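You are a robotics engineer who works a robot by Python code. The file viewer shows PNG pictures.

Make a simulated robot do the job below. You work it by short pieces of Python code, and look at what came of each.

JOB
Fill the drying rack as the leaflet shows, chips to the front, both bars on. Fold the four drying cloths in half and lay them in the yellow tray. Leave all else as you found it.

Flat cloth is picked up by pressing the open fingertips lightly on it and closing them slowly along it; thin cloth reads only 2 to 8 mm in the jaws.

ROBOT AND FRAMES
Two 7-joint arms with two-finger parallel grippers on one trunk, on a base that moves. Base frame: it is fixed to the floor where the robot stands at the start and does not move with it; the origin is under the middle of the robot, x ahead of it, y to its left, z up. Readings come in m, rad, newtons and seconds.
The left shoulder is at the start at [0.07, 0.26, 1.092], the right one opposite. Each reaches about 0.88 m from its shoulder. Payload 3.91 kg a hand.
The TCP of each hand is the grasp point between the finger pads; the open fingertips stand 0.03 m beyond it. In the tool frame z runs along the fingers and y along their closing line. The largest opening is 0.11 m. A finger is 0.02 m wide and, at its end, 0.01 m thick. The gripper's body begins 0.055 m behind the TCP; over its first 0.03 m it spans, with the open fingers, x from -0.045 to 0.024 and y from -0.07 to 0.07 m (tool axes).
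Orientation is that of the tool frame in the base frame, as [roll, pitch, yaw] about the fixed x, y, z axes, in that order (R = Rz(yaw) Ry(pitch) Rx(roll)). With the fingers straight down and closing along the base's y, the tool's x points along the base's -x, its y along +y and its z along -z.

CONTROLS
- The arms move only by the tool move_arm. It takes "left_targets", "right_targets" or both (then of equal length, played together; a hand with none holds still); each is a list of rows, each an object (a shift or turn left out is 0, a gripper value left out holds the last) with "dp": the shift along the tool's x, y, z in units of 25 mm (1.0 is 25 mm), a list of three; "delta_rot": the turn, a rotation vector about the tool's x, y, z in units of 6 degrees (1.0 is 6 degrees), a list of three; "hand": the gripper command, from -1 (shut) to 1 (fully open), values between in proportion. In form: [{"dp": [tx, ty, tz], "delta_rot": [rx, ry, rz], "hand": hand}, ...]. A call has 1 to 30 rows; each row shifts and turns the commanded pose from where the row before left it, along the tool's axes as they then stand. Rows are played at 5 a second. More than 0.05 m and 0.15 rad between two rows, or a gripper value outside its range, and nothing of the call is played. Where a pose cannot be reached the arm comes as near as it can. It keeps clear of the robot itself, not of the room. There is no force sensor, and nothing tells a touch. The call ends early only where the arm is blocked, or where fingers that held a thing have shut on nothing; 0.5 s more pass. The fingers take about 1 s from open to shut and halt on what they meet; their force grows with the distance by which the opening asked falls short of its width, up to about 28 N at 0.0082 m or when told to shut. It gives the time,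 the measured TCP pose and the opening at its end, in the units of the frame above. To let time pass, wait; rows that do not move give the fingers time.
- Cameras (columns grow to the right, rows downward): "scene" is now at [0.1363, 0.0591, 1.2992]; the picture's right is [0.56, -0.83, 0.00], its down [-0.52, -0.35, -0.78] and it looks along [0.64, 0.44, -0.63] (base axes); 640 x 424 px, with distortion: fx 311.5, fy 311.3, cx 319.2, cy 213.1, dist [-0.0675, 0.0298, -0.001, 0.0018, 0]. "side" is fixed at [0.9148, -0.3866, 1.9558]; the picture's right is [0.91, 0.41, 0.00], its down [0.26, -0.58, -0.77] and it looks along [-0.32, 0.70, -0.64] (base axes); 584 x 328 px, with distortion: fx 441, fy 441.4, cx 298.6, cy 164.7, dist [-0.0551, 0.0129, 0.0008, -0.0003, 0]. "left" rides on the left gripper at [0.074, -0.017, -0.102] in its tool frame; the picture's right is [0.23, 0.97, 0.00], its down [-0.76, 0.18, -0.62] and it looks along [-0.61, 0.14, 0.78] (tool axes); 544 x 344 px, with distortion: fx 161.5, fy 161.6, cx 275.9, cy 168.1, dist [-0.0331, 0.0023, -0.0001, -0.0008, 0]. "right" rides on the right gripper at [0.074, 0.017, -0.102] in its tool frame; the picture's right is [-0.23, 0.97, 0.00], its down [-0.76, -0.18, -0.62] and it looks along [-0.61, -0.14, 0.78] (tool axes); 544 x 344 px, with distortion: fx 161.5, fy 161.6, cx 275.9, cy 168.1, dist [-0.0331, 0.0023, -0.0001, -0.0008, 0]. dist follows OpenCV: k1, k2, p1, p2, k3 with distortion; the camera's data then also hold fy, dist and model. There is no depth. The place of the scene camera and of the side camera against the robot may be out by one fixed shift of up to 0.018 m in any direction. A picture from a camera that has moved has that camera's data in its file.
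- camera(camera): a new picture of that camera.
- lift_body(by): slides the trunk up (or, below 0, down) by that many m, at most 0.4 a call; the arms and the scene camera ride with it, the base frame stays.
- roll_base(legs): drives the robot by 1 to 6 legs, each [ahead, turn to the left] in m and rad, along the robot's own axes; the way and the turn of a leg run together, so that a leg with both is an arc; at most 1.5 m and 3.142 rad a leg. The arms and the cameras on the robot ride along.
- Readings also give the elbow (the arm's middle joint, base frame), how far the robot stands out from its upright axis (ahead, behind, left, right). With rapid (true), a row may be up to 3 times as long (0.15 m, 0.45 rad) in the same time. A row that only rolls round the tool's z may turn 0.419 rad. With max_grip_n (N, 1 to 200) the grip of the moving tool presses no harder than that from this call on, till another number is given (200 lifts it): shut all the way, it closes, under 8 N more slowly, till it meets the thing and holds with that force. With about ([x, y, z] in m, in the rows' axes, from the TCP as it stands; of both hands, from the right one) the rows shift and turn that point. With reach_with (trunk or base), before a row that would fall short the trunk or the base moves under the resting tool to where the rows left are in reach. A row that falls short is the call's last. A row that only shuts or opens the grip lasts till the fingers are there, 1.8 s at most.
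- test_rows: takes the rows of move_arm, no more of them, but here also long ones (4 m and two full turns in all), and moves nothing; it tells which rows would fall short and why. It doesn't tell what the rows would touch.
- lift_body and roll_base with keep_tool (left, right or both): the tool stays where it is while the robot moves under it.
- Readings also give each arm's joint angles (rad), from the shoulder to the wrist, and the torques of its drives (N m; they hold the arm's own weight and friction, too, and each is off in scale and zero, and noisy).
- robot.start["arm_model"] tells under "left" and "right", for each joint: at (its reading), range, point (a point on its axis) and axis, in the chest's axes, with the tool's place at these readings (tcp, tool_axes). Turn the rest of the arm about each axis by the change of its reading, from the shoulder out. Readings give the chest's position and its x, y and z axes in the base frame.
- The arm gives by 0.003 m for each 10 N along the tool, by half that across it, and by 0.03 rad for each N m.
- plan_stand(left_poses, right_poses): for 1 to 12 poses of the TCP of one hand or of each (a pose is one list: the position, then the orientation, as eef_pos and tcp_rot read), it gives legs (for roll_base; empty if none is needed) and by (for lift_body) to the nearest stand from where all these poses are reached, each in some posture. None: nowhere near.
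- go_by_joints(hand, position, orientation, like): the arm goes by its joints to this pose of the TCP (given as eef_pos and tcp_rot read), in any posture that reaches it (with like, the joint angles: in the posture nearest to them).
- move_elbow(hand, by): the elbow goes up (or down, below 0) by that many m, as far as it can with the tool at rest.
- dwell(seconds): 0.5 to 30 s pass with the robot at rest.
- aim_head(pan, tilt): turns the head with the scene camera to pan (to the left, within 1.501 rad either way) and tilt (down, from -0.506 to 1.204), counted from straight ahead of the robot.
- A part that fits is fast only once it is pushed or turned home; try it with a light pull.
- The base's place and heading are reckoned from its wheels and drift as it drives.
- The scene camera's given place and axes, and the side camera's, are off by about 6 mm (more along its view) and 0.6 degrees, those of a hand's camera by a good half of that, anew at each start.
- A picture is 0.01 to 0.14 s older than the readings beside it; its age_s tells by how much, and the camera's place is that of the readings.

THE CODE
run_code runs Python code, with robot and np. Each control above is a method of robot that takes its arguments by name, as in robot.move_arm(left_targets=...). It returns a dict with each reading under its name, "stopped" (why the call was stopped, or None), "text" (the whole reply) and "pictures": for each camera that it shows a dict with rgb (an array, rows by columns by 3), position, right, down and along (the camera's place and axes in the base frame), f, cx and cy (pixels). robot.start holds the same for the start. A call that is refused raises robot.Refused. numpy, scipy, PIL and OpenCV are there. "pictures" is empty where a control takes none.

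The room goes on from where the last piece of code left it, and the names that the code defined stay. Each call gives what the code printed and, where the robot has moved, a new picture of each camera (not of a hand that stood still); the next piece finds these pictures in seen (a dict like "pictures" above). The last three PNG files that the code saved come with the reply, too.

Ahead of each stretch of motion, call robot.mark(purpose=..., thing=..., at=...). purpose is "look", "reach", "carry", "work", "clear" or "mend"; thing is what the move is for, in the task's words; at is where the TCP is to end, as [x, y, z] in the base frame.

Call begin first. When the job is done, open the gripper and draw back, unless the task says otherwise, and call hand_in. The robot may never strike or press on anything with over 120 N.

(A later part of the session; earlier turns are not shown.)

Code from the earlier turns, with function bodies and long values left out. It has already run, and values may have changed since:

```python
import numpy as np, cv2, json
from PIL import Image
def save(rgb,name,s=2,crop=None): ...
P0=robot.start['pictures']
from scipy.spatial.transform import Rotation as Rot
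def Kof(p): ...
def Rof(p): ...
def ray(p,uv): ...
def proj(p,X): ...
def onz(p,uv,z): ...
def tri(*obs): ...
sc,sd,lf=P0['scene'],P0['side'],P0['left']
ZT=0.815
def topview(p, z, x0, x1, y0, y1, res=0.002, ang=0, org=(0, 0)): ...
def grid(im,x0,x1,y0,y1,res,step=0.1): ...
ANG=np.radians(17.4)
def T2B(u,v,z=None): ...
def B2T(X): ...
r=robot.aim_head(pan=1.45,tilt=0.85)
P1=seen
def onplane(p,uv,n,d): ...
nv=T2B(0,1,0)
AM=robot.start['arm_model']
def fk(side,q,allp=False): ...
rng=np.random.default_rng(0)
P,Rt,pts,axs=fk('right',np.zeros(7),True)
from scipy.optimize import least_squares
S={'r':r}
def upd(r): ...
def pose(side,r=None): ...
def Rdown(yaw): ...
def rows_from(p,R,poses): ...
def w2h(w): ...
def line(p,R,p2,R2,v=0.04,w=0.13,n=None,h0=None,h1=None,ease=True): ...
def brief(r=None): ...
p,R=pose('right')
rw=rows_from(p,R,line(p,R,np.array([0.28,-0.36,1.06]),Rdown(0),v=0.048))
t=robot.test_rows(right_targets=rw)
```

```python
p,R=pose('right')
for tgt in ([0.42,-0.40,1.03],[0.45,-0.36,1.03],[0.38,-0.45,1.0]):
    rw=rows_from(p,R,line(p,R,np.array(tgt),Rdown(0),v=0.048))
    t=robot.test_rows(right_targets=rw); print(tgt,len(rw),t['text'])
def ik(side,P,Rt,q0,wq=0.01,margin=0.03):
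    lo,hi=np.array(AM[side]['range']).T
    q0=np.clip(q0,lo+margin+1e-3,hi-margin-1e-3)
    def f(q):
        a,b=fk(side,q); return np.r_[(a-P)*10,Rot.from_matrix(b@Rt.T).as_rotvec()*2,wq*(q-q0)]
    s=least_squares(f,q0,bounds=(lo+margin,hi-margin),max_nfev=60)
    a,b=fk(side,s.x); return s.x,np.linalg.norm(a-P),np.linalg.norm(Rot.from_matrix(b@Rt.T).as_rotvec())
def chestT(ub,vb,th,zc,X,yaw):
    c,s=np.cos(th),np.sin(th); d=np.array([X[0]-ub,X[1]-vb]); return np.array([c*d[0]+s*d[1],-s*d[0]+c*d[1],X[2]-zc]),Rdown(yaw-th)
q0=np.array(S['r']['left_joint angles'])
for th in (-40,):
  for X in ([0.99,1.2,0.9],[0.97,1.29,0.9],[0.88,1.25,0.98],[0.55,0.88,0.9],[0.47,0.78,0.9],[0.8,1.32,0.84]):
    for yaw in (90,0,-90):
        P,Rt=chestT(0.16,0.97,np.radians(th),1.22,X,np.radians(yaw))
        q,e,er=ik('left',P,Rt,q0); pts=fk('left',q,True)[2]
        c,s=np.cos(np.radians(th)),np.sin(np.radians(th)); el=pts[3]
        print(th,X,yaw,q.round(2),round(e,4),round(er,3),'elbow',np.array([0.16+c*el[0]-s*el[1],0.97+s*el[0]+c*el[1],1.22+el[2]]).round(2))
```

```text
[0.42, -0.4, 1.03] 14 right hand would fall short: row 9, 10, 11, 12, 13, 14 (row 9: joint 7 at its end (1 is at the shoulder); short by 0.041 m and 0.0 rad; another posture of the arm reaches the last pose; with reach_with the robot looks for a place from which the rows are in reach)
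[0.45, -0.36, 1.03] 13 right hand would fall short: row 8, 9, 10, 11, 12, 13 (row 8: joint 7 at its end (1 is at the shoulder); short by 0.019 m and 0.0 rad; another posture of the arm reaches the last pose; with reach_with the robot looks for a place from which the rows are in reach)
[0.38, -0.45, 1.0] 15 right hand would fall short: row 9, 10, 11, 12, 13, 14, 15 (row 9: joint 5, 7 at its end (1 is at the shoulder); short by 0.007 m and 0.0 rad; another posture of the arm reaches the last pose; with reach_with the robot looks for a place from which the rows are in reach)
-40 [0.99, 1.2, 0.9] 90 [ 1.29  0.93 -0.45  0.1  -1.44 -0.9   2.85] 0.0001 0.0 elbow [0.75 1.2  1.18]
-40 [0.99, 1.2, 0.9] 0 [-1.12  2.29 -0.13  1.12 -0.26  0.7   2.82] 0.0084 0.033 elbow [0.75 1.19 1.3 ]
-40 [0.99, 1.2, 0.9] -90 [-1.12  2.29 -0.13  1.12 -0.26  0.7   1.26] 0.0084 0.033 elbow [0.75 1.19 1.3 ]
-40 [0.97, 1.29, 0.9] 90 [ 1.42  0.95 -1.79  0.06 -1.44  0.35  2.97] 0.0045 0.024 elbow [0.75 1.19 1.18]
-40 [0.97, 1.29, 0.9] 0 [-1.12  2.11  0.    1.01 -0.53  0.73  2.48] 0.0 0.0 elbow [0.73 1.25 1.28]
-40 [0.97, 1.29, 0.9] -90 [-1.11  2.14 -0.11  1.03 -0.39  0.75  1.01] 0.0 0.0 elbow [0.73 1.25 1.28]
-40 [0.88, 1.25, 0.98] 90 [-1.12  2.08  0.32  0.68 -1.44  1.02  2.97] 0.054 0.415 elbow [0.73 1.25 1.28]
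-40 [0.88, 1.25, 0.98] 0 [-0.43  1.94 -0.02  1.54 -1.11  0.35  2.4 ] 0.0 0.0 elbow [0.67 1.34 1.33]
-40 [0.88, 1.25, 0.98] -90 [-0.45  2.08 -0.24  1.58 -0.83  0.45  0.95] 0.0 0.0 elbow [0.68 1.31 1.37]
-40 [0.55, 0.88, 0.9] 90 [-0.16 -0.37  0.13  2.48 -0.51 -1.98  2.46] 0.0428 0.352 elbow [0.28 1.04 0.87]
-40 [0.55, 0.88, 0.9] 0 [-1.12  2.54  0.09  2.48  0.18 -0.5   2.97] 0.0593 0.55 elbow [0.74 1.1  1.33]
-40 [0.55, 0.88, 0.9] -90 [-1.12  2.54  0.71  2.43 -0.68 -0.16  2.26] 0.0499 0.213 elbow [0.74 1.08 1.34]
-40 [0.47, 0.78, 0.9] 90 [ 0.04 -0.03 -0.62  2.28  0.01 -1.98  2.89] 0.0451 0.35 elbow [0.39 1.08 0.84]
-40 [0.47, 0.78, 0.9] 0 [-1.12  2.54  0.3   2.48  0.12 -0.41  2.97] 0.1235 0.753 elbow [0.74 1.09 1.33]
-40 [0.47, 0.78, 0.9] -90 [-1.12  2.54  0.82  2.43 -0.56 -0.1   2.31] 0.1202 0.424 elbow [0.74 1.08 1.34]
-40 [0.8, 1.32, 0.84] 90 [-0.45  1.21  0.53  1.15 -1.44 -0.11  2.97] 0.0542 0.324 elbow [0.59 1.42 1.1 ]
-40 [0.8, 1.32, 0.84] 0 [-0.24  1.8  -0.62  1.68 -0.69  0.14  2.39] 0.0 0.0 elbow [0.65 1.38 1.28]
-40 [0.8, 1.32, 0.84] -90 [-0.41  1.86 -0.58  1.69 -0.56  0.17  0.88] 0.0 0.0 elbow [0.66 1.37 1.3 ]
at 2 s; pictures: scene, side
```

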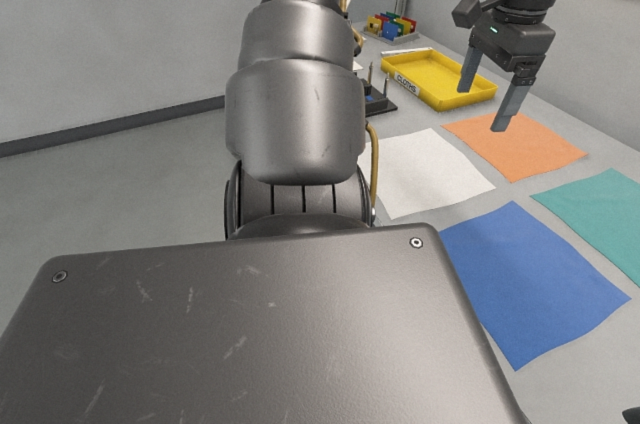

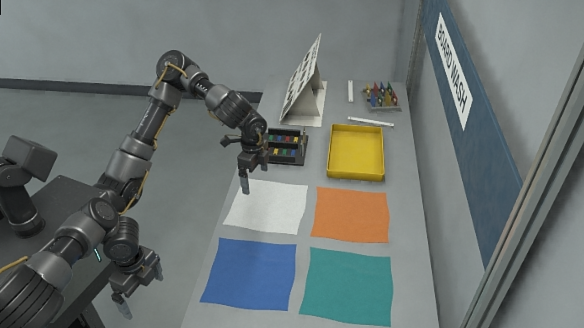

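```python
def rod(a,t):
    K=np.array([[0,-a[2],a[1]],[a[2],0,-a[0]],[-a[1],a[0],0]]); return np.eye(3)+np.sin(t)*K+(1-np.cos(t))*K@K
Z0={}
for s in ('left','right'):
    P,Rt,pts,axs=fk(s,np.zeros(7),True); Z0[s]=(P,Rt,pts,axs)
def fkf(side,q):
    P0_,Rt0,pts0,ax0=Z0[side]; R=np.eye(3);t=np.zeros(3);pts=np.empty((7,3));axs=np.empty((7,3))
    for i in range(7):
        p=pts0[i];a=ax0[i];pts[i]=R@p+t;axs[i]=R@a
        Ri=rod(a,q[i]); t=R@(p-Ri@p)+t;R=R@Ri
    return R@P0_+t,R@Rt0,pts,axs
def logR(M): return cv2.Rodrigues(M)[0][:,0]
LIM={s:np.array(AM[s]['range']).T for s in ('left','right')}
def jac(P,pts,axs): return np.vstack([np.cross(axs,P-pts).T,axs.T*0.3])
def ikf(side,P,Rt,q0,it=60,mg=0.03,center=0.0):
    lo,hi=LIM[side];lo=lo+mg;hi=hi-mg;q=np.clip(np.array(q0,float),lo,hi)
    for k in range(it):
        a,b,pts,axs=fkf(side,q);e=np.r_[P-a,0.3*logR(Rt@b.T)]
        if np.linalg.norm(e)<2e-5 and (center==0 or k>it//2): break
        J=jac(a,pts,axs);w=np.ones(7)
        for _ in range(3):
            Jw=J*w;Ji=Jw.T@np.linalg.inv(Jw@Jw.T+1e-4*np.eye(6));dq=Ji@e
            if center and k<it//2:
                x=(2*q-lo-hi)/(hi-lo);g=-x**5*center;dq=dq+(np.eye(7)-Ji@Jw)@(g*w)
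            bad=((q<=lo+1e-6)&(dq<0))|((q>=hi-1e-6)&(dq>0))
            if not bad.any():break
            w[bad]=0
        n=np.abs(dq).max()
        if n>0.3:dq*=0.3/n
        q=np.clip(q+dq,lo,hi)
    a,b,pts,axs=fkf(side,q)
    return q,np.linalg.norm(P-a),np.linalg.norm(logR(Rt@b.T)),pts
def marg(side,q):
    lo,hi=LIM[side];return np.minimum(q-lo,hi-q).min()
def allsol(side,P,Rt,n=60):
    lo,hi=LIM[side];out=[]
    for i in range(n):
        q,e,er,pts=ikf(side,P,Rt,lo+(hi-lo)*rng.random(7))
        if e<5e-4 and er<3e-3 and all(np.abs(q-o[0]).max()>0.35 for o in out): out.append((q,pts))
    return sorted(out,key=lambda o:o[0][0])
def c2T(ub,vb,th,zc,el):
    c,s=np.cos(th),np.sin(th);return np.array([ub+c*el[0]-s*el[1],vb+s*el[0]+c*el[1],zc+el[2]])
st=(0.16,0.97,np.radians(-40),1.22)
for X in ([0.99,1.2,0.9],[0.88,1.29,0.98],[0.55,0.88,0.9],[0.47,0.78,0.9]):
    P,Rt=chestT(*st,X,np.radians(-90));print(X)
    for q,pts in allsol('left',P,Rt): print('   ',q.round(2),'el',c2T(*st,pts[3]).round(2),round(marg('left',q),2))
```

```text
[0.99, 1.2, 0.9]
    [ 0.7   0.61  0.6   1.05 -0.01 -1.94 -1.69] el [0.69 1.16 1.01] 0.07
    [ 1.    0.86  0.49  0.36 -1.43 -1.61 -0.4 ] el [0.73 1.21 1.12] 0.04
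    [ 1.09  0.65  0.21  0.39  1.42 -1.66 -2.97] el [0.74 1.13 1.11] 0.03
    [1.44 0.85 2.13 0.08 1.44 0.45 2.86] el [0.75 1.21 1.17] 0.03
    [ 1.47  0.92 -1.73  0.34 -1.43  0.2   0.13] el [0.76 1.18 1.19] 0.03
    [1.65 0.65 2.18 0.73 1.15 0.52 2.36] el [0.76 1.13 1.23] 0.32
    [ 1.77  0.98 -2.54  0.82 -1.    0.6   0.67] el [0.75 1.21 1.24] 0.03
    [1.79 0.67 2.42 0.92 0.77 0.69 2.03] el [0.76 1.13 1.26] 0.14
[0.88, 1.29, 0.98]
    [-0.95  2.54 -1.05  1.55  0.67  0.52  1.58] el [0.72 1.15 1.38] 0.03
    [-0.77  2.45 -0.87  1.58  0.28  0.58  1.39] el [0.71 1.19 1.4 ] 0.12
    [-0.6   2.33 -0.7   1.59 -0.11  0.59  1.19] el [0.69 1.24 1.41] 0.24
    [-0.43  2.15 -0.47  1.56 -0.6   0.53  0.96] el [0.67 1.3  1.39] 0.41
    [-0.36  1.74  0.18  1.4  -1.42  0.19  0.59] el [0.66 1.37 1.28] 0.05
    [-0.33  1.98 -0.26  1.5  -0.98  0.42  0.78] el [0.66 1.34 1.35] 0.49
    [1.94 0.54 1.84 1.47 1.14 0.35 1.8 ] el [0.75 1.1  1.32] 0.33
    [2.24 0.62 2.13 1.56 0.58 0.54 1.53] el [0.72 1.16 1.39] 0.43
    [2.47 0.76 2.37 1.59 0.05 0.59 1.27] el [0.69 1.22 1.41] 0.19
    [ 2.61  0.88  2.53  1.58 -0.31  0.57  1.1 ] el [0.68 1.27 1.4 ] 0.03
[0.55, 0.88, 0.9]
    [ 1.54  0.47 -1.78  2.38 -1.43 -0.18  2.6 ] el [0.74 1.01 1.2 ] 0.03
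    [ 1.88  0.3  -2.3   2.37 -0.9  -0.21  2.58] el [0.71 0.96 1.31] 0.14
[0.47, 0.78, 0.9]
    [ 1.57  0.09 -1.79  2.15 -1.38 -0.12  2.74] el [0.67 0.88 1.21] 0.08
    [ 1.96 -0.11 -2.3   2.17 -0.73 -0.05  2.8 ] el [0.61 0.85 1.34] 0.2
    [ 2.12 -0.29 -2.54  2.18 -0.37 -0.04  2.84] el [0.55 0.82 1.38] 0.03
at 2 s; pictures: none, as the robot has not moved
```

```python
import time
def keyposes():
    # a cycle: holder -> over -> rack (plain), rack (turned)
    return [([0.88,1.29,0.98],-90),([0.88,1.29,0.9],-90),([0.98,1.29,0.9],-90),([0.98,1.29,0.975],-90),([1.0,1.2,0.975],-90),([1.0,1.2,0.9],-90),([0.9,1.2,0.975],-90),
            ([0.85,1.05,0.99],-90),([0.75,0.9,0.99],-90),([0.58,0.88,0.99],-90),([0.58,0.88,0.9],-90),([0.47,0.88,0.9],-90),([0.47,0.88,0.99],-90),([0.47,0.78,0.99],-90),([0.47,0.78,0.9],-90)]
def evalst(st,q0,verbose=False):
    q=q0;worst=9;prev=None;jump=0
    for X,yaw in keyposes():
        P,Rt=chestT(*st,X,np.radians(yaw))
        q2,e,er,pts=ikf('left',P,Rt,q,it=30,center=0.3)
        m=marg('left',q2) if e<1e-3 and er<0.01 else -e*10-er
        if prev is not None: jump=max(jump,np.abs(q2-q).max())
        q=q2;prev=q;worst=min(worst,m)
        if verbose: print(X,q.round(2),round(m,2),c2T(*st,pts[3]).round(2))
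    return worst,jump
t0=time.time();res=[]
for ub in (0.13,0.17):
 for th in (-30,-45,-60,-75,-90,-105):
  for vs in (1.05,1.13,1.21):
   for zc in (1.2,1.3):
    vb=vs-0.269*np.sin(np.radians(th+75));st=(ub,vb,np.radians(th),zc)
    for nm,q0 in (('A',np.array([-0.3,2.0,-0.3,1.4,-0.9,0.5,0.5])),('B',np.array([1.6,0.8,-2.2,1.2,-1.1,0.4,0.6]))):
        w,j=evalst(st,q0);res.append((round(w,2),round(j,2),ub,th,vs,round(vb,2),zc,nm))
print(time.time()-t0)
for x in sorted(res,reverse=True)[:30]:print(x)
```

```text
9.701317071914673
(np.float64(0.11), np.float64(0.73), 0.13, -105, 1.21, np.float64(1.34), 1.2, 'A')
(np.float64(0.1), np.float64(0.95), 0.13, -60, 1.21, np.float64(1.14), 1.3, 'B')
(np.float64(0.09), np.float64(0.87), 0.17, -45, 1.21, np.float64(1.08), 1.3, 'B')
(np.float64(0.08), np.float64(0.73), 0.13, -105, 1.21, np.float64(1.34), 1.2, 'B')
(np.float64(0.07), np.float64(0.95), 0.13, -60, 1.21, np.float64(1.14), 1.3, 'A')
(np.float64(0.05), np.float64(0.67), 0.17, -105, 1.21, np.float64(1.34), 1.2, 'A')
(np.float64(0.04), np.float64(1.26), 0.13, -90, 1.21, np.float64(1.28), 1.3, 'B')
(np.float64(0.03), np.float64(1.19), 0.17, -90, 1.21, np.float64(1.28), 1.3, 'B')
(np.float64(0.03), np.float64(1.12), 0.17, -60, 1.21, np.float64(1.14), 1.3, 'A')
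(np.float64(0.03), np.float64(1.03), 0.17, -105, 1.21, np.float64(1.34), 1.3, 'B')
(np.float64(0.03), np.float64(1.03), 0.17, -105, 1.21, np.float64(1.34), 1.3, 'A')
(np.float64(0.03), np.float64(0.95), 0.13, -75, 1.21, np.float64(1.21), 1.3, 'B')
(np.float64(0.03), np.float64(0.77), 0.13, -90, 1.21, np.float64(1.28), 1.2, 'B')
(np.float64(0.03), np.float64(0.77), 0.13, -90, 1.21, np.float64(1.28), 1.2, 'A')
(np.float64(0.03), np.float64(0.71), 0.17, -60, 1.21, np.float64(1.14), 1.3, 'B')
(np.float64(-0.04), np.float64(1.17), 0.17, -45, 1.13, np.float64(1.0), 1.3, 'A')
(np.float64(-0.04), np.float64(0.97), 0.13, -60, 1.13, np.float64(1.06), 1.3, 'B')
(np.float64(-0.04), np.float64(0.97), 0.13, -60, 1.13, np.float64(1.06), 1.3, 'A')
(np.float64(-0.04), np.float64(0.89), 0.17, -45, 1.13, np.float64(1.0), 1.3, 'B')
(np.float64(-0.05), np.float64(0.95), 0.17, -30, 1.21, np.float64(1.02), 1.2, 'B')
(np.float64(-0.13), np.float64(0.96), 0.17, -30, 1.13, np.float64(0.94), 1.2, 'B')
(np.float64(-0.15), np.float64(0.83), 0.17, -90, 1.21, np.float64(1.28), 1.2, 'B')
(np.float64(-0.15), np.float64(0.83), 0.17, -90, 1.21, np.float64(1.28), 1.2, 'A')
(np.float64(-0.15), np.float64(0.82), 0.17, -30, 1.13, np.float64(0.94), 1.3, 'B')
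(np.float64(-0.15), np.float64(0.78), 0.13, -105, 1.13, np.float64(1.26), 1.2, 'B')
(np.float64(-0.15), np.float64(0.78), 0.13, -105, 1.13, np.float64(1.26), 1.2, 'A')
(np.float64(-0.15), np.float64(0.67), 0.17, -105, 1.21, np.float64(1.34), 1.2, 'B')
(np.float64(-0.16), np.float64(0.9), 0.13, -45, 1.21, np.float64(1.08), 1.2, 'B')
(np.float64(-0.17), np.float64(0.94), 0.17, -105, 1.13, np.float64(1.26), 1.3, 'B')
(np.float64(-0.17), np.float64(0.94), 0.17, -105, 1.13, np.float64(1.26), 1.3, 'A')
at 2 s; pictures: none, as the robot has not moved
```

```python
def rodN(a,t):
    K=np.array([[0,-a[2],a[1]],[a[2],0,-a[0]],[-a[1],a[0],0]],float); return np.eye(3)+np.sin(t)[:,None,None]*K+(1-np.cos(t))[:,None,None]*(K@K)
def sample(N,d=np.array([0,0,-1.])):
    lo,hi=LIM['left'];q=lo[:4]+(hi[:4]-lo[:4])*rng.random((N,4))
    R3=rodN([0,-1,0],q[:,0])@rodN([1,0,0],q[:,1])@rodN([0,0,1],q[:,2]);el=R3@np.array([0.031,0,-0.3784])
    R4=R3@rodN([0,-1,0],q[:,3]);p5=el+R4@np.array([-0.031,0,-0.232])
    dl=np.einsum('nji,j->ni',R4,d) # tool z in forearm frame = Rx(q5)Ry(-q6)(0,0,-1)=(sin q6, sin q5 cos q6, -cos q5 cos q6)
    q5=np.arctan(dl[:,1]/-dl[:,2]);c6=-dl[:,2]/np.cos(q5);q6=np.arctan2(dl[:,0],c6)
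    R5=R4@rodN([1,0,0],q5);w=p5+R5@np.array([0,0,-0.0775])
    Q=np.c_[q,q5,q6];m=np.minimum(Q-lo[:6],hi[:6]-Q).min(1)
    k=m>0;return Q[k],w[k],el[k],m[k]
Qs,Ws,Es,Ms=[np.concatenate(x) for x in zip(*[sample(1000000) for i in range(4)])]
az=np.degrees(np.arctan2(Ws[:,1],Ws[:,0]));rad=np.hypot(Ws[:,0],Ws[:,1])
fam={'nat(B-,A)':(Qs[:,2]<0.9)&(Qs[:,4]<0.8)&(np.abs(Qs[:,5])<1.3),'B+':(Qs[:,2]>0.9)&(np.abs(Qs[:,5])<1.3)}
fam={'B-':fam['nat(B-,A)']&(Qs[:,1]<1.57),'A':fam['nat(B-,A)']&(Qs[:,1]>1.57),'B+':fam['B+']}
for dz in (-0.05,-0.15,-0.25):
  for f,k in fam.items():
    kk=k&(np.abs(Ws[:,2]-dz)<0.02);print('dz',dz,f,'  az',' '.join('%4d'%a for a in range(-60,131,10)))
    a_,r_,m_=az[kk],rad[kk],Ms[kk]
    for r0 in (0.3,0.38,0.46,0.54,0.6,0.64):
        row=[]
        for a in range(-60,131,10):
            s=(np.abs(a_-a)<3)&(np.abs(r_-r0)<0.012);row.append('%4d'%(100*m_[s].max()) if s.any() else '   .')
        print('        r %.2f  '%r0,' '.join(row))
```

```text
dz -0.05 B-   az  -60  -50  -40  -30  -20  -10    0   10   20   30   40   50   60   70   80   90  100  110  120  130
        r 0.30     10   10   11   12   10   11   11   11   10    8    6    .    .    .    .    .    .    .    .    .
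        r 0.38     10   24   38   40   41   39   33   31   27   23    8    .    .    .    .    .    .    .    .    .
        r 0.46      2   17   33   44   42   39   32   32   25   20   15    0    .    .    .    .    .    .    .    .
        r 0.54      .    3   19   32   40   31   26   32   27   21   18   12    .    .    .    .    .    .    .    .
        r 0.60      .    .    4   15   29   31   30   28   24   21   20   15    9    2    .    .    .    .    .    .
        r 0.64      .    .    .    4   15   23   18   18   17   17   12    9   11    2    .    6    8    .    .    .
dz -0.05 A   az  -60  -50  -40  -30  -20  -10    0   10   20   30   40   50   60   70   80   90  100  110  120  130
        r 0.30      .    .    .    .    .    .    5   10   11   12   12   11   12   12   12   11   12   12   12    9
        r 0.38      .    .    .    .    .    .    .   17   31   40   40   40   42   40   37   30   36   39   23    3
        r 0.46      .    .    .    .    .    .    .   12   26   35   47   51   56   49   49   38   45   39   23    8
        r 0.54      .    .    .    .    .    .    .    .   11   22   36   52   56   58   56   51   53   39   18    9
        r 0.60      .    .    .    .    .    .    .    .    .    8   18   36   52   62   65   63   59   45   29   14
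        r 0.64      .    .    .    .    .    .    .    .    .    .    8   19   30   60   74   74   69   50   37   26
dz -0.05 B+   az  -60  -50  -40  -30  -20  -10    0   10   20   30   40   50   60   70   80   90  100  110  120  130
        r 0.30      .    .    .    .    .    .    8   10   11   11   11   11   11   11   12   12   12   11    9    .
        r 0.38      .    .    .    .    .    .    6   13   22   36   40   39   40   39   40   41   39   40   12    .
        r 0.46      .    .    .    .    .    .    0   19   27   41   49   57   63   66   65   58   52   30    1    2
        r 0.54      .    .    .    .    .    .   10   25   38   40   46   51   56   66   64   57   41   21    1   14
        r 0.60      .    .    .    .    .    6   20   30   35   36   39   45   52   63   65   43   27    2    9   16
        r 0.64      .    .    .    .    7   18   20   21   22   23   28   33   37   52   60   36    1    .   10   13
dz -0.15 B-   az  -60  -50  -40  -30  -20  -10    0   10   20   30   40   50   60   70   80   90  100  110  120  130
        r 0.30     11   23   23   23   23   23   23   21   24   23   22   23    6    .    .    .    .    .    .    .
        r 0.38      5   19   33   44   37   38   39   38   36   34   29   23   10    .    .    .    .    .    .    .
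        r 0.46      2   13   29   38   42   39   40   38   37   36   31   29   24    .    .    .    .    .    .    .
        r 0.54      .    4   15   31   41   40   38   38   36   36   35   33   28   27    .    .    .    .    .    .
        r 0.60      .    .    3   14   30   34   36   35   34   33   32   34   34   34   37   16    9    3    .    .
        r 0.64      .    .    .    5   13   24   21   21   17   22   24   23   27   32   41   52   25   12    .    .
dz -0.15 A   az  -60  -50  -40  -30  -20  -10    0   10   20   30   40   50   60   70   80   90  100  110  120  130
        r 0.30      .    .    .    .    .    .    .    4   13   20   24   25   24   25   24   24   23   23   23    4
        r 0.38      .    .    .    .    .    .    .    1   11   24   40   51   52   52   50   50   50   50   26    5
        r 0.46      .    .    .    .    .    .    .    .    2   19   32   55   70   71   67   57   63   61   16    6
        r 0.54      .    .    .    .    .    .    .    .    .    3   14   28   64   74   75   68   71   36   24    7
        r 0.60      .    .    .    .    .    .    .    .    .    .    .    6   22   56   84   82   69   44   31   16
        r 0.64      .    .    .    .    .    .    .    .    .    .    .    .    .   12   77   83   39   25   22   19
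dz -0.15 B+   az  -60  -50  -40  -30  -20  -10    0   10   20   30   40   50   60   70   80   90  100  110  120  130
        r 0.30      .    .    .    .    .    .    .    6   22   23   23   22   22   25   23   25   25   24   24   23
        r 0.38      .    .    .    .    .    .    .    9   21   36   44   43   48   50   50   52   51   50   41   24
        r 0.46      .    .    .    .    .    .    3   15   32   44   46   47   53   55   68   72   67   53   36   29
        r 0.54      .    .    .    .    .    .   11   24   38   40   43   45   48   53   63   71   60   38   31   32
        r 0.60      .    .    .    .    6   11   21   33   37   37   34   38   37   46   57   69   46   29   33   35
        r 0.64      .    .    .    .   11   15   23   13   22   12   15   23   17   22   39   62   42   32   25   23
dz -0.25 B-   az  -60  -50  -40  -30  -20  -10    0   10   20   30   40   50   60   70   80   90  100  110  120  130
        r 0.30     12   24   35   36   38   40   36   42   40   45   46   47   46   19   12    2    .    .   41    .
        r 0.38     12   23   34   42   43   41   44   46   45   49   52   55   66   23   14    9    .    .   52    .
        r 0.46      1   16   25   40   43   41   45   47   49   49   50   53   63   71   22    1    .    .    .    .
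        r 0.54      .    1   17   29   37   42   44   45   48   49   49   53   60   70   81   23   78   55    .    .
        r 0.60      .    .    .   11   28   39   40   40   42   45   47   51   53   64   81   87   74   24   13    8
        r 0.64      .    .    .    1   14   13   22   21   18   20   19   16   22   30   46   62   47   25   16    8
dz -0.25 A   az  -60  -50  -40  -30  -20  -10    0   10   20   30   40   50   60   70   80   90  100  110  120  130
        r 0.30      .    .    .    .    .    .    .    .    .    .    .   12   45   43   45   44   44   45   44    .
        r 0.38      .    .    .    .    .    .    .    .    .    .    .   14   69   71   69   68   68   67   65    .
        r 0.46      .    .    .    .    .    .    .    .    .    .    .    1   55   88   86   82   85   73   13    0
        r 0.54      .    .    .    .    .    .    .    .    .    .    .    .    1   68   95   92   86   32   20    7
        r 0.60      .    .    .    .    .    .    .    .    .    .    .    .    .    .   78   94   64   29   27   20
        r 0.64      .    .    .    .    .    .    .    .    .    .    .    .    .    .    .    6   18   20   19   18
dz -0.25 B+   az  -60  -50  -40  -30  -20  -10    0   10   20   30   40   50   60   70   80   90  100  110  120  130
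        r 0.30      .    .    .    .    .    .    .    9   19   30   35   35   34   32   37   43   44   45   45   42
        r 0.38      .    .    .    .    .    .    .   12   23   33   41   40   39   39   42   49   64   68   63   57
        r 0.46      .    .    .    .    .    .    4   16   29   38   44   35   41   40   41   57   71   74   60   54
        r 0.54      .    .    .    .    .    .   12   29   42   42   41   40   38   35   35   59   71   71   57   55
        r 0.60      .    .    .    0   13   22   35   39   34   36   35   33   30   32   35   48   68   66   52   46
        r 0.64      .    .    .    .    .    .    .    .    .    .    .    .    .   15   16   32   48   27   19    4
at 2 s; pictures: none, as the robot has not moved
```

```python
p,R=pose('right')
for tgt,yaw in (([0.40,-0.42,1.14],-50),([0.42,-0.42,1.14],-70),([0.45,-0.40,1.14],-50),([0.45,-0.40,1.05],-50),([0.45,-0.40,1.05],-90)):
    rw=rows_from(p,R,line(p,R,np.array(tgt),Rdown(np.radians(yaw)),v=0.048))
    t=robot.test_rows(right_targets=rw); print(tgt,yaw,len(rw),t['text'])
```

```text
[0.4, -0.42, 1.14] -50 14 right hand would fall short: row 13, 14 (row 13: joint 1, 3, 7 at its end (1 is at the shoulder); short by 0.021 m and 0.035 rad; another posture of the arm reaches the last pose; with reach_with the robot looks for a place from which the rows are in reach)
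[0.42, -0.42, 1.14] -70 15 every row is in reach
[0.45, -0.4, 1.14] -50 14 right hand would fall short: row 13, 14 (row 13: joint 3, 7 at its end (1 is at the shoulder); short by 0.022 m and 0.035 rad; another posture of the arm reaches the last pose; with reach_with the robot looks for a place from which the rows are in reach)
[0.45, -0.4, 1.05] -50 14 every row is in reach
[0.45, -0.4, 1.05] -90 17 every row is in reach
at 2 s; pictures: scene, side
```

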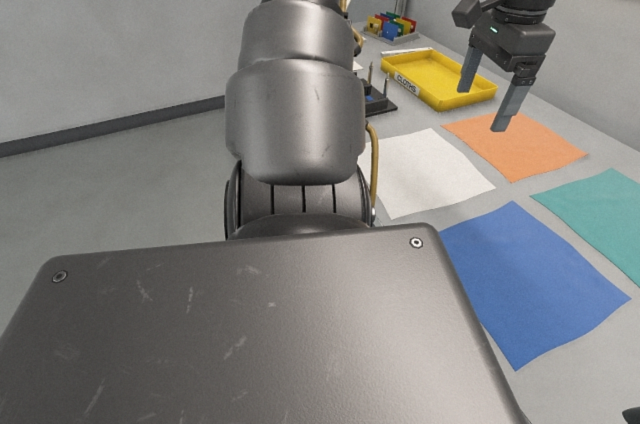

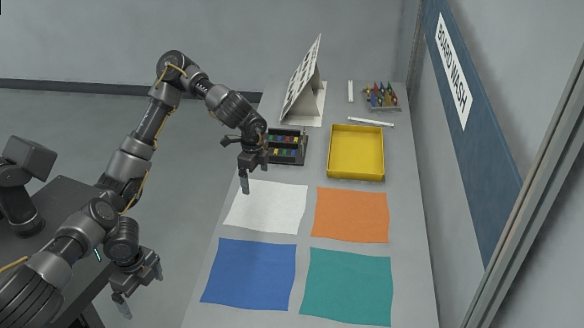

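```python
def move(**k):
    return upd(robot.move_arm(**k))
def simlegs(u,v,h,legs):
    for a,t in legs:
        if abs(t)<1e-6:u+=a*np.cos(h);v+=a*np.sin(h)
        else:u+=a/t*(np.sin(h+t)-np.sin(h));v+=-a/t*(np.cos(h+t)-np.cos(h));h+=t
    return np.array([u,v,h])
def baseT(r=None):
    x,y,h=(r or S['r'])['robot x, y, heading'];a=B2T([x,y]);return np.array([a[0],a[1],h-ANG])
b0=baseT();tg=np.array([0.05,0.95,np.radians(40)])
s=least_squares(lambda x:simlegs(*b0,[[0,x[0]],[x[1],0],[0.16,x[2]]])-tg,[1.9,0.8,-0.9]);x=s.x
legs=[[0,float(x[0])],[float(x[1]),0],[0.16,float(x[2])]];print(legs)
robot.mark(purpose="look",thing="leaflet",at=[0.45,-0.40,1.23])
upd(robot.lift_body(by=0.18))
p,R=pose('right')
move(right_targets=rows_from(p,R,line(p,R,np.array([0.45,-0.40,1.23]),Rdown(np.radians(-50)),v=0.048)))
upd(robot.aim_head(pan=-0.3,tilt=0.85))
brief()
if not S['r']['stopped']:
    robot.mark(purpose="look",thing="leaflet",at=[float(a) for a in T2B(0.01,1.58,1.24)])
    upd(robot.roll_base(legs=legs));brief();print(baseT())
```

```text
[[0, 1.8940493592311147], [0.8079675415508148, 0], [0.16, -0.8942303685863695]]
t 9.8 base [0.003, 0.0023, 0.002] chest [0.0002, 0.0001, 1.2715] head [-0.298, 0.85]
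left [0.3762, 0.5094, 1.2383] T [0.5113 0.3736 1.2383] [3.142, 0.0, 3.142] w 0.11 q [-0.106, 2.302, 0.169, 1.955, -1.271, 0.672, 2.166] elb [0.283  0.4751 1.524 ]
right [0.4496, -0.4008, 1.2303] T [ 0.3092 -0.5169  1.2303] [-3.138, 0.0, 2.274] w 0.11 q [2.606, 0.799, -2.379, 1.913, -1.391, 0.621, -2.962] elb [ 0.0668 -0.5627  1.5   ]
t 20.8 base [-0.2035, 0.8902, 0.97] chest [-0.2053, 0.891, 1.2715] head [-0.298, 0.85]
left [-0.415, 1.4878, 1.238] T [0.0489 1.5438 1.238 ] [3.142, 0.0, -2.168] w 0.11 q [-0.106, 2.302, 0.169, 1.958, -1.271, 0.672, 2.168] elb [-0.1631  1.4124  1.524 ]
right [0.3785, 1.0377, 1.2309] T [0.6715 0.877  1.2309] [3.138, 0.0, -3.044] w 0.11 q [2.604, 0.806, -2.374, 1.915, -1.391, 0.62, -2.951] elb [0.5743 0.6489 1.499 ]
[0.072  0.9103 0.6663]
at 21 s; pictures: scene, right, left, side
```

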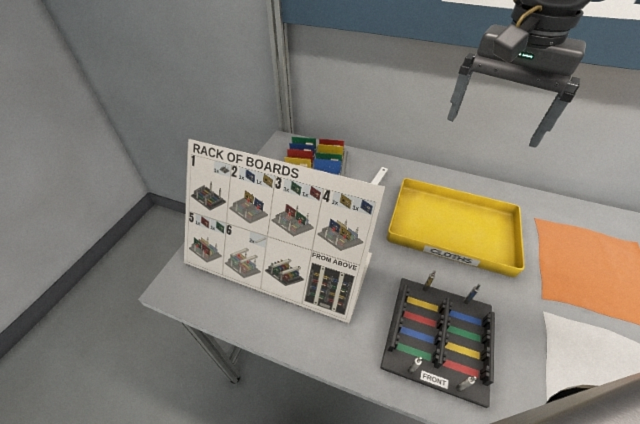

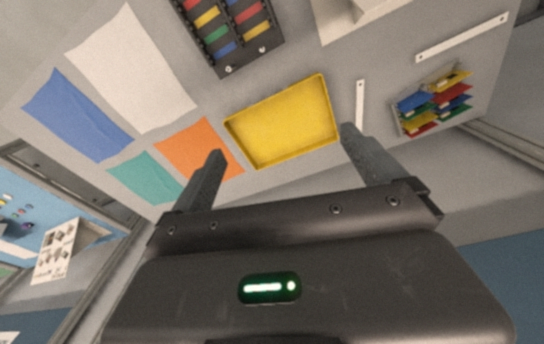

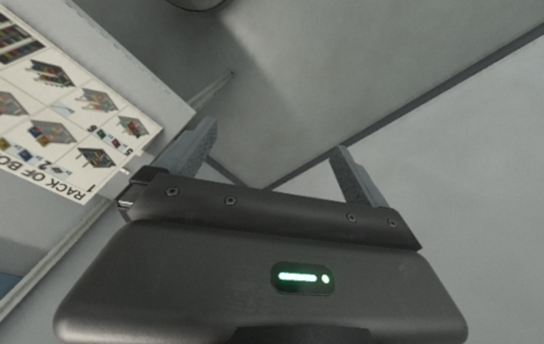

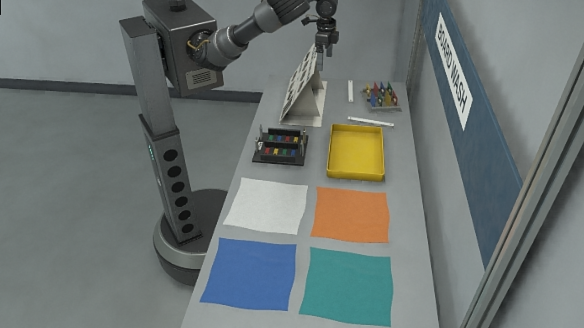

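```python
def shot(cam,n=1):
    ps=[robot.camera(camera=cam)['pictures'][cam] for i in range(n)]
    p=dict(ps[-1]);p['rgb']=np.mean([np.asarray(q['rgb'],float) for q in ps],0);return p
def save(rgb,name,s=2,crop=None):
    im=Image.fromarray(np.clip(np.asarray(rgb),0,255).astype(np.uint8))
    if crop: im=im.crop(crop)
    im=im.resize((int(im.width*s),int(im.height*s)),Image.LANCZOS); im.save(name)
P2={c:shot(c,8) for c in ('scene','right','left','side')}
im=P2['scene']['rgb'].astype(np.float32)
src=np.float32([(188,139),(384,188),(351,322),(183,262)]);W,H=1400,1000
M=cv2.getPerspectiveTransform(src,np.float32([(20,20),(W-20,20),(W-20,H-20),(20,H-20)]))
w=cv2.warpPerspective(im,M,(W,H),flags=cv2.INTER_LANCZOS4)
w=w+0.8*(w-cv2.GaussianBlur(w,(0,0),7))
save(w,'a.png',1)
save(P2['scene']['rgb'],'b.png',7,(365,260,515,415))
save(P2['side']['rgb'],'c.png',3,(100,0,420,328))
```

```text
at 21 s; pictures: a.png, b.png, c.png
```

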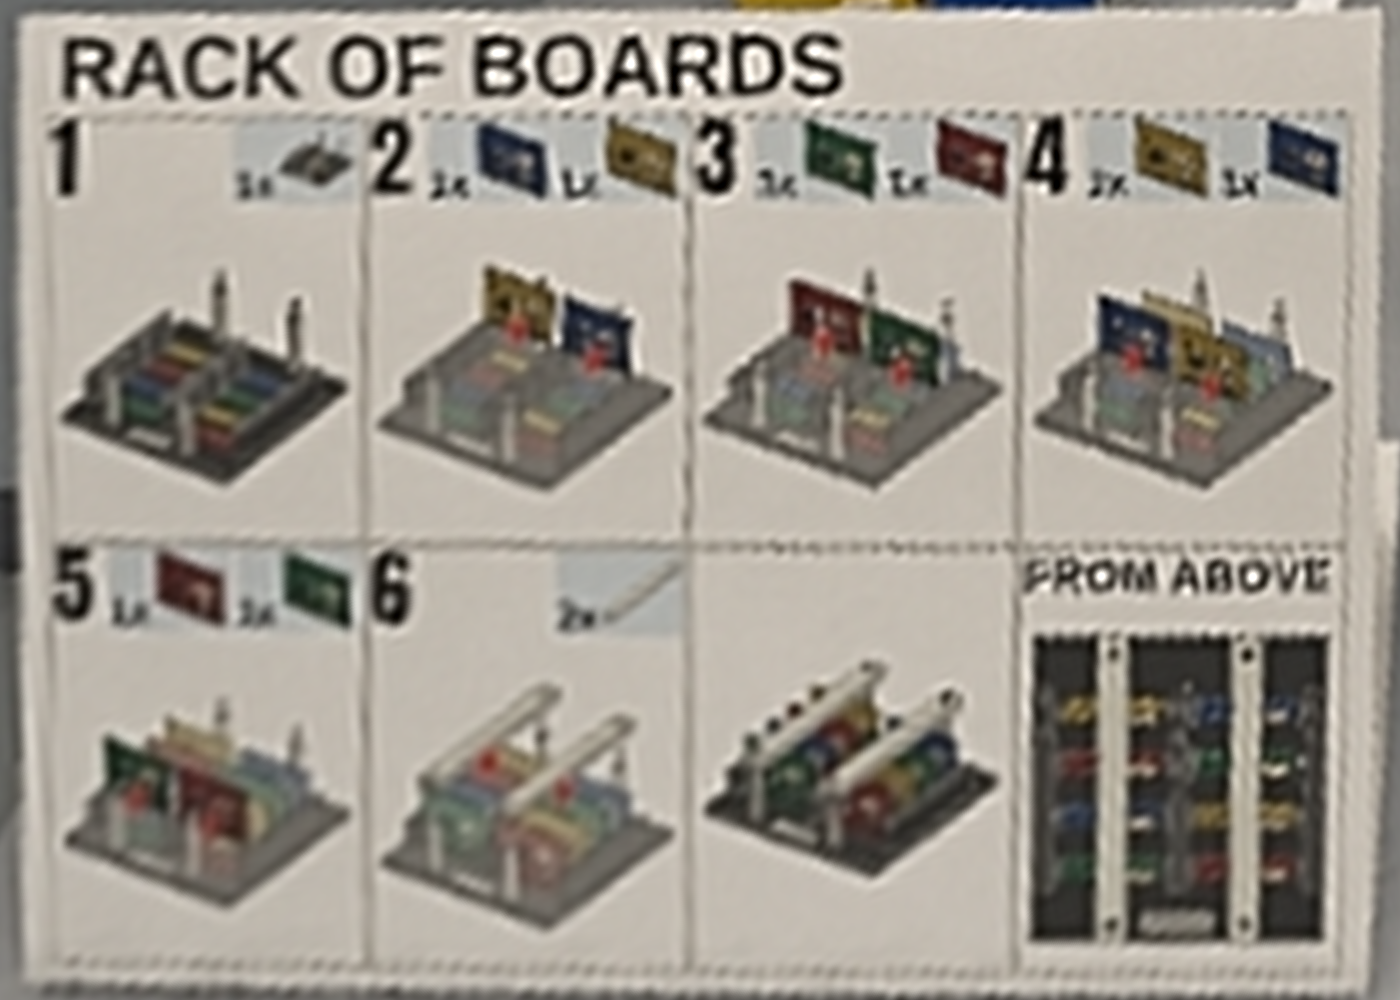

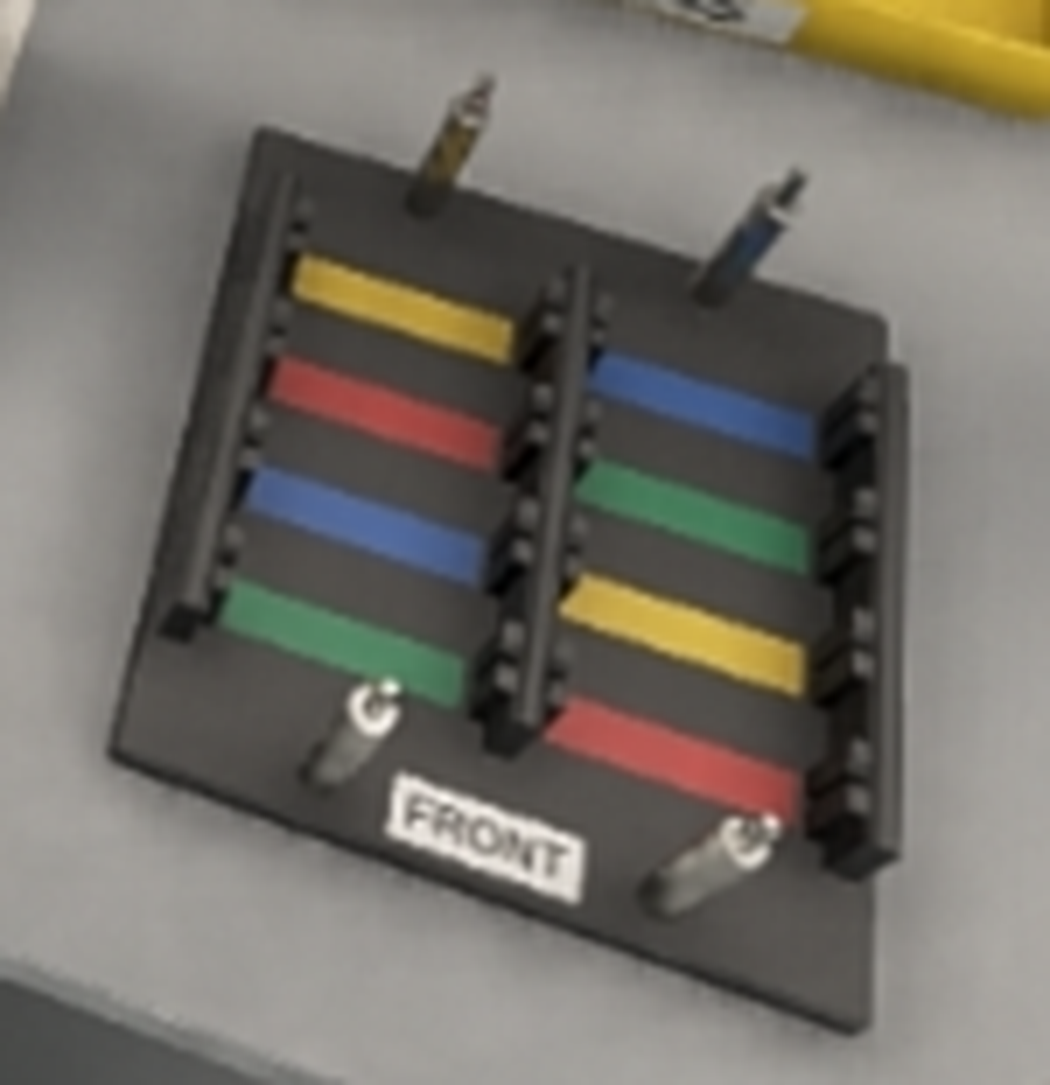

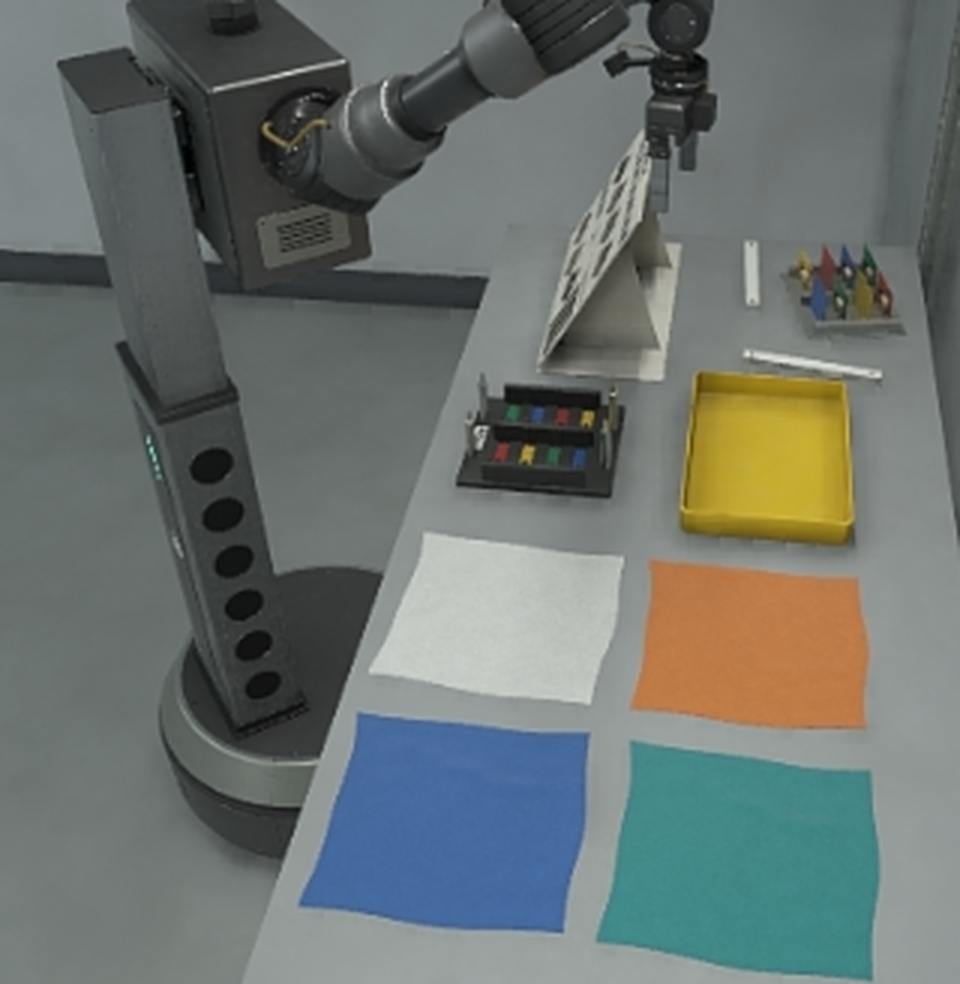

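```python
save(P2['scene']['rgb'],'a.png',9,(275,125,395,195))
save(P2['right']['rgb'],'b.png',7,(345,0,520,150))
sc=P2['scene'];rt=P2['right']
for n,uv in [('rack FL',(380.5,367)),('rack FR',(488.5,407)),('rack BL',(402,278.5)),('rack BR',(491,305))]:
    print(n,B2T(onz(sc,uv,0.822)))
for n,uv in [('table corner',(139,300)),('edge',(420,424)),('leafletFL',(183,262)),('leafletFR',(351,322)),('far corner',(276,131))]:
    print(n,B2T(onz(sc,uv,0.815)))
for n,a,b in [('rackBR',(491,305),(221,79)),('rackBL',(402,278.5),(285,41)),('tray BL',(403,179),(341,142)),('tray FR',(524,270),(223,118)),('bar2 far',(385,169),(359,128))]:
    X,e=tri((sc,a),(rt,b));print(n,B2T(X),e)
print('leg',B2T(onz(sc,(236,382),0)),B2T(onz(P2['left'],(232,73),0)))
```

```text
rack FL [0.3956 0.9271 0.822 ]
rack FR [0.3974 0.7272 0.822 ]
rack BL [0.6029 0.9282 0.822 ]
rack BR [0.6071 0.7293 0.822 ]
table corner [0.3339 1.4689 0.815 ]
edge [0.3291 0.8375 0.815 ]
leafletFL [0.4559 1.4376 0.815 ]
leafletFR [0.464  1.0079 0.815 ]
far corner [1.0405 1.4733 0.815 ]
rackBR [0.6143 0.7273 0.8102] [0.0023, 0.0023]
rackBL [0.6114 0.9298 0.8095] [0.0026, 0.0026]
tray BL [0.9762 0.9999 0.7979] [0.0065, 0.0065]
tray FR [0.7047 0.677  0.8505] [0.0062, 0.0062]
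bar2 far [0.8927 1.0483 0.8855] [0.0007, 0.0007]
leg [0.3633 1.4256 0.    ] [0.3642 1.427  0.    ]
at 21 s; pictures: a.png, b.png
```

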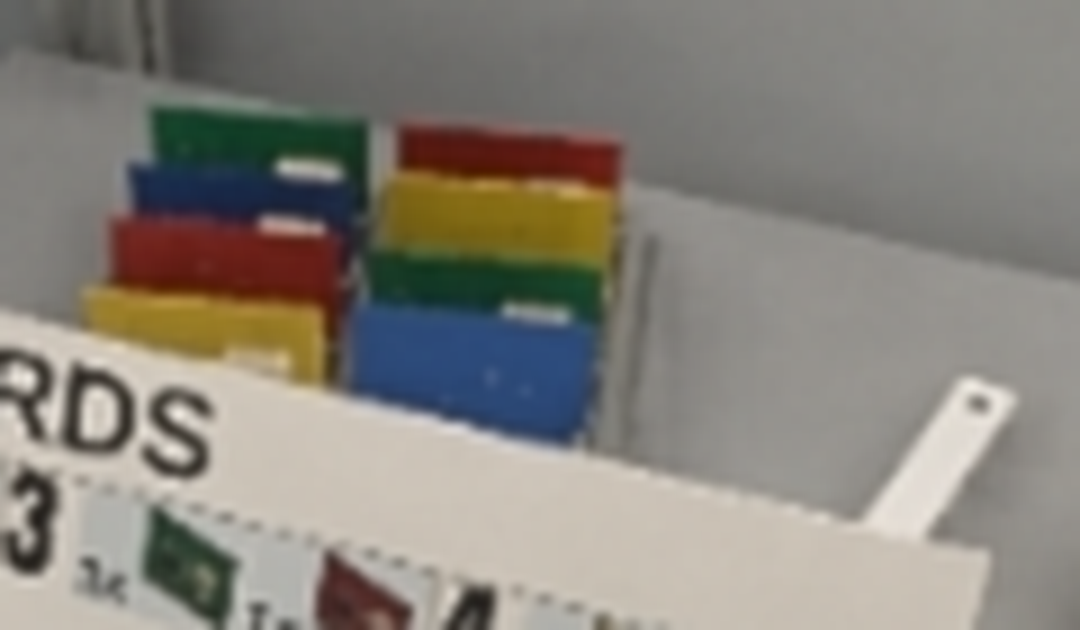

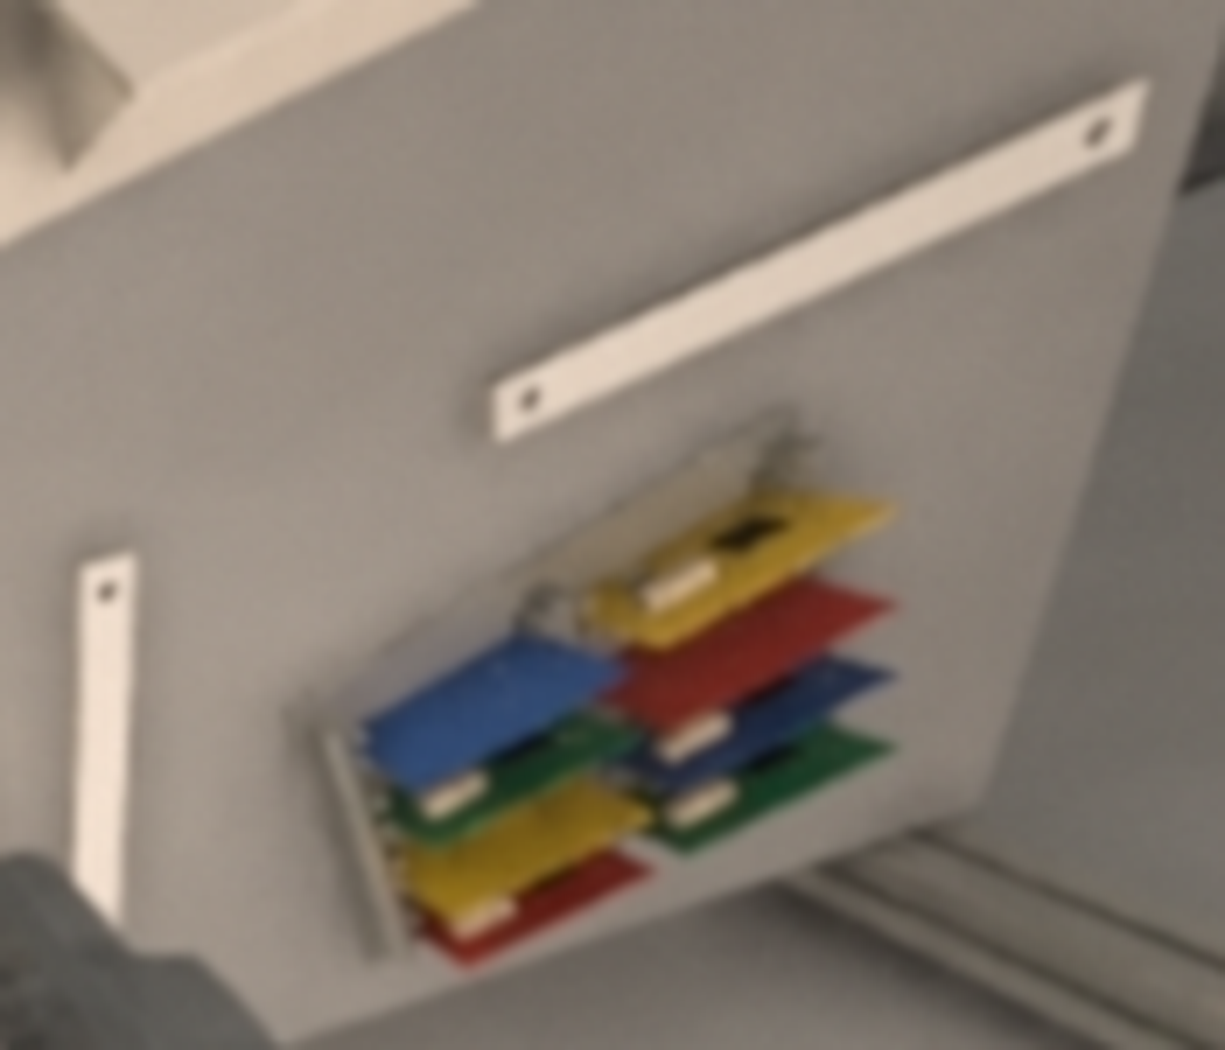

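```python
def cr(org,s): return lambda X,Y:(org[0]+(X+0.5)/s-0.5,org[1]+(Y+0.5)/s-0.5)
a=cr((275,125),9);b=cr((345,0),7)
for n,x,y in [('L1 l',(82,288),(900,510)),('L1 r',(326,305),(660,648)),('L2 l',(110,217),(900,603)),('L3 l',(130,163),(897,674)),('L4 l',(150,106),(897,746)),('L4 r',(370,121),(685,855)),('R1 r',(598,322),(405,790)),('R4 l',(397,125),(655,870)),('R4 r',(622,143),(468,968))]:
    X,e=tri((sc,a(*x)),(rt,b(*y)));print(n,B2T(X),e,B2T(onz(sc,a(*x),0.875)))
for n,y in [('bar1 a',(529,399)),('bar1 b',(1097,131)),('bar2 a',(106,591))]: print(n,B2T(onz(rt,b(*y),0.82)))
print('bar2 b',B2T(onz(sc,a(977,403),0.82)))
c=cr((365,260),7)
for n,base,top in [('BL',(425,205),(486,80)),('BR',(708,295),(795,177)),('FL',(320,778),(392,688)),('FR',(655,897),(768,825))]:
    B=onz(sc,c(*base),0.82);o,d=ray(sc,c(*top));t=((B-o)[:2]@d[:2])/(d[:2]@d[:2]);print(n,B2T(B),B2T(o+t*d))
```

```text
L1 l [0.8692 1.3574 0.8619] [0.0038, 0.0038] [0.8502 1.3452 0.875 ]
L1 r [0.8865 1.2741 0.8651] [0.0034, 0.0034] [0.8712 1.266  0.875 ]
L2 l [0.9074 1.3647 0.8632] [0.0038, 0.0038] [0.8886 1.3531 0.875 ]
L3 l [0.9403 1.3723 0.8618] [0.0037, 0.0037] [0.9192 1.3599 0.875 ]
L4 l [0.9762 1.381  0.8609] [0.0038, 0.0038] [0.9528 1.3677 0.875 ]
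L4 r [0.994  1.3007 0.862 ] [0.003, 0.003] [0.9727 1.2908 0.875 ]
R1 r [0.9116 1.1841 0.8616] [0.0001, 0.0001] [0.8955 1.1794 0.875 ]
R4 l [1.0002 1.2924 0.8579] [0.0027, 0.0027] [0.9739 1.281  0.875 ]
R4 r [1.0167 1.2117 0.8603] [0.0032, 0.0032] [0.9927 1.2032 0.875 ]
bar1 a [0.7907 1.2529 0.82  ]
bar1 b [0.7825 1.4413 0.82  ]
bar2 a [0.7939 1.0906 0.82  ]
bar2 b [0.9673 1.0609 0.82  ]
BL [0.5966 0.8727 0.82  ] [0.5971 0.8744 0.8968]
BR [0.5967 0.7826 0.82  ] [0.5974 0.784  0.8952]
FL [0.4099 0.8715 0.82  ] [0.4102 0.8721 0.9009]
FR [0.4115 0.7814 0.82  ] [0.4112 0.7811 0.8979]
at 21 s; pictures: none, as the robot has not moved
```

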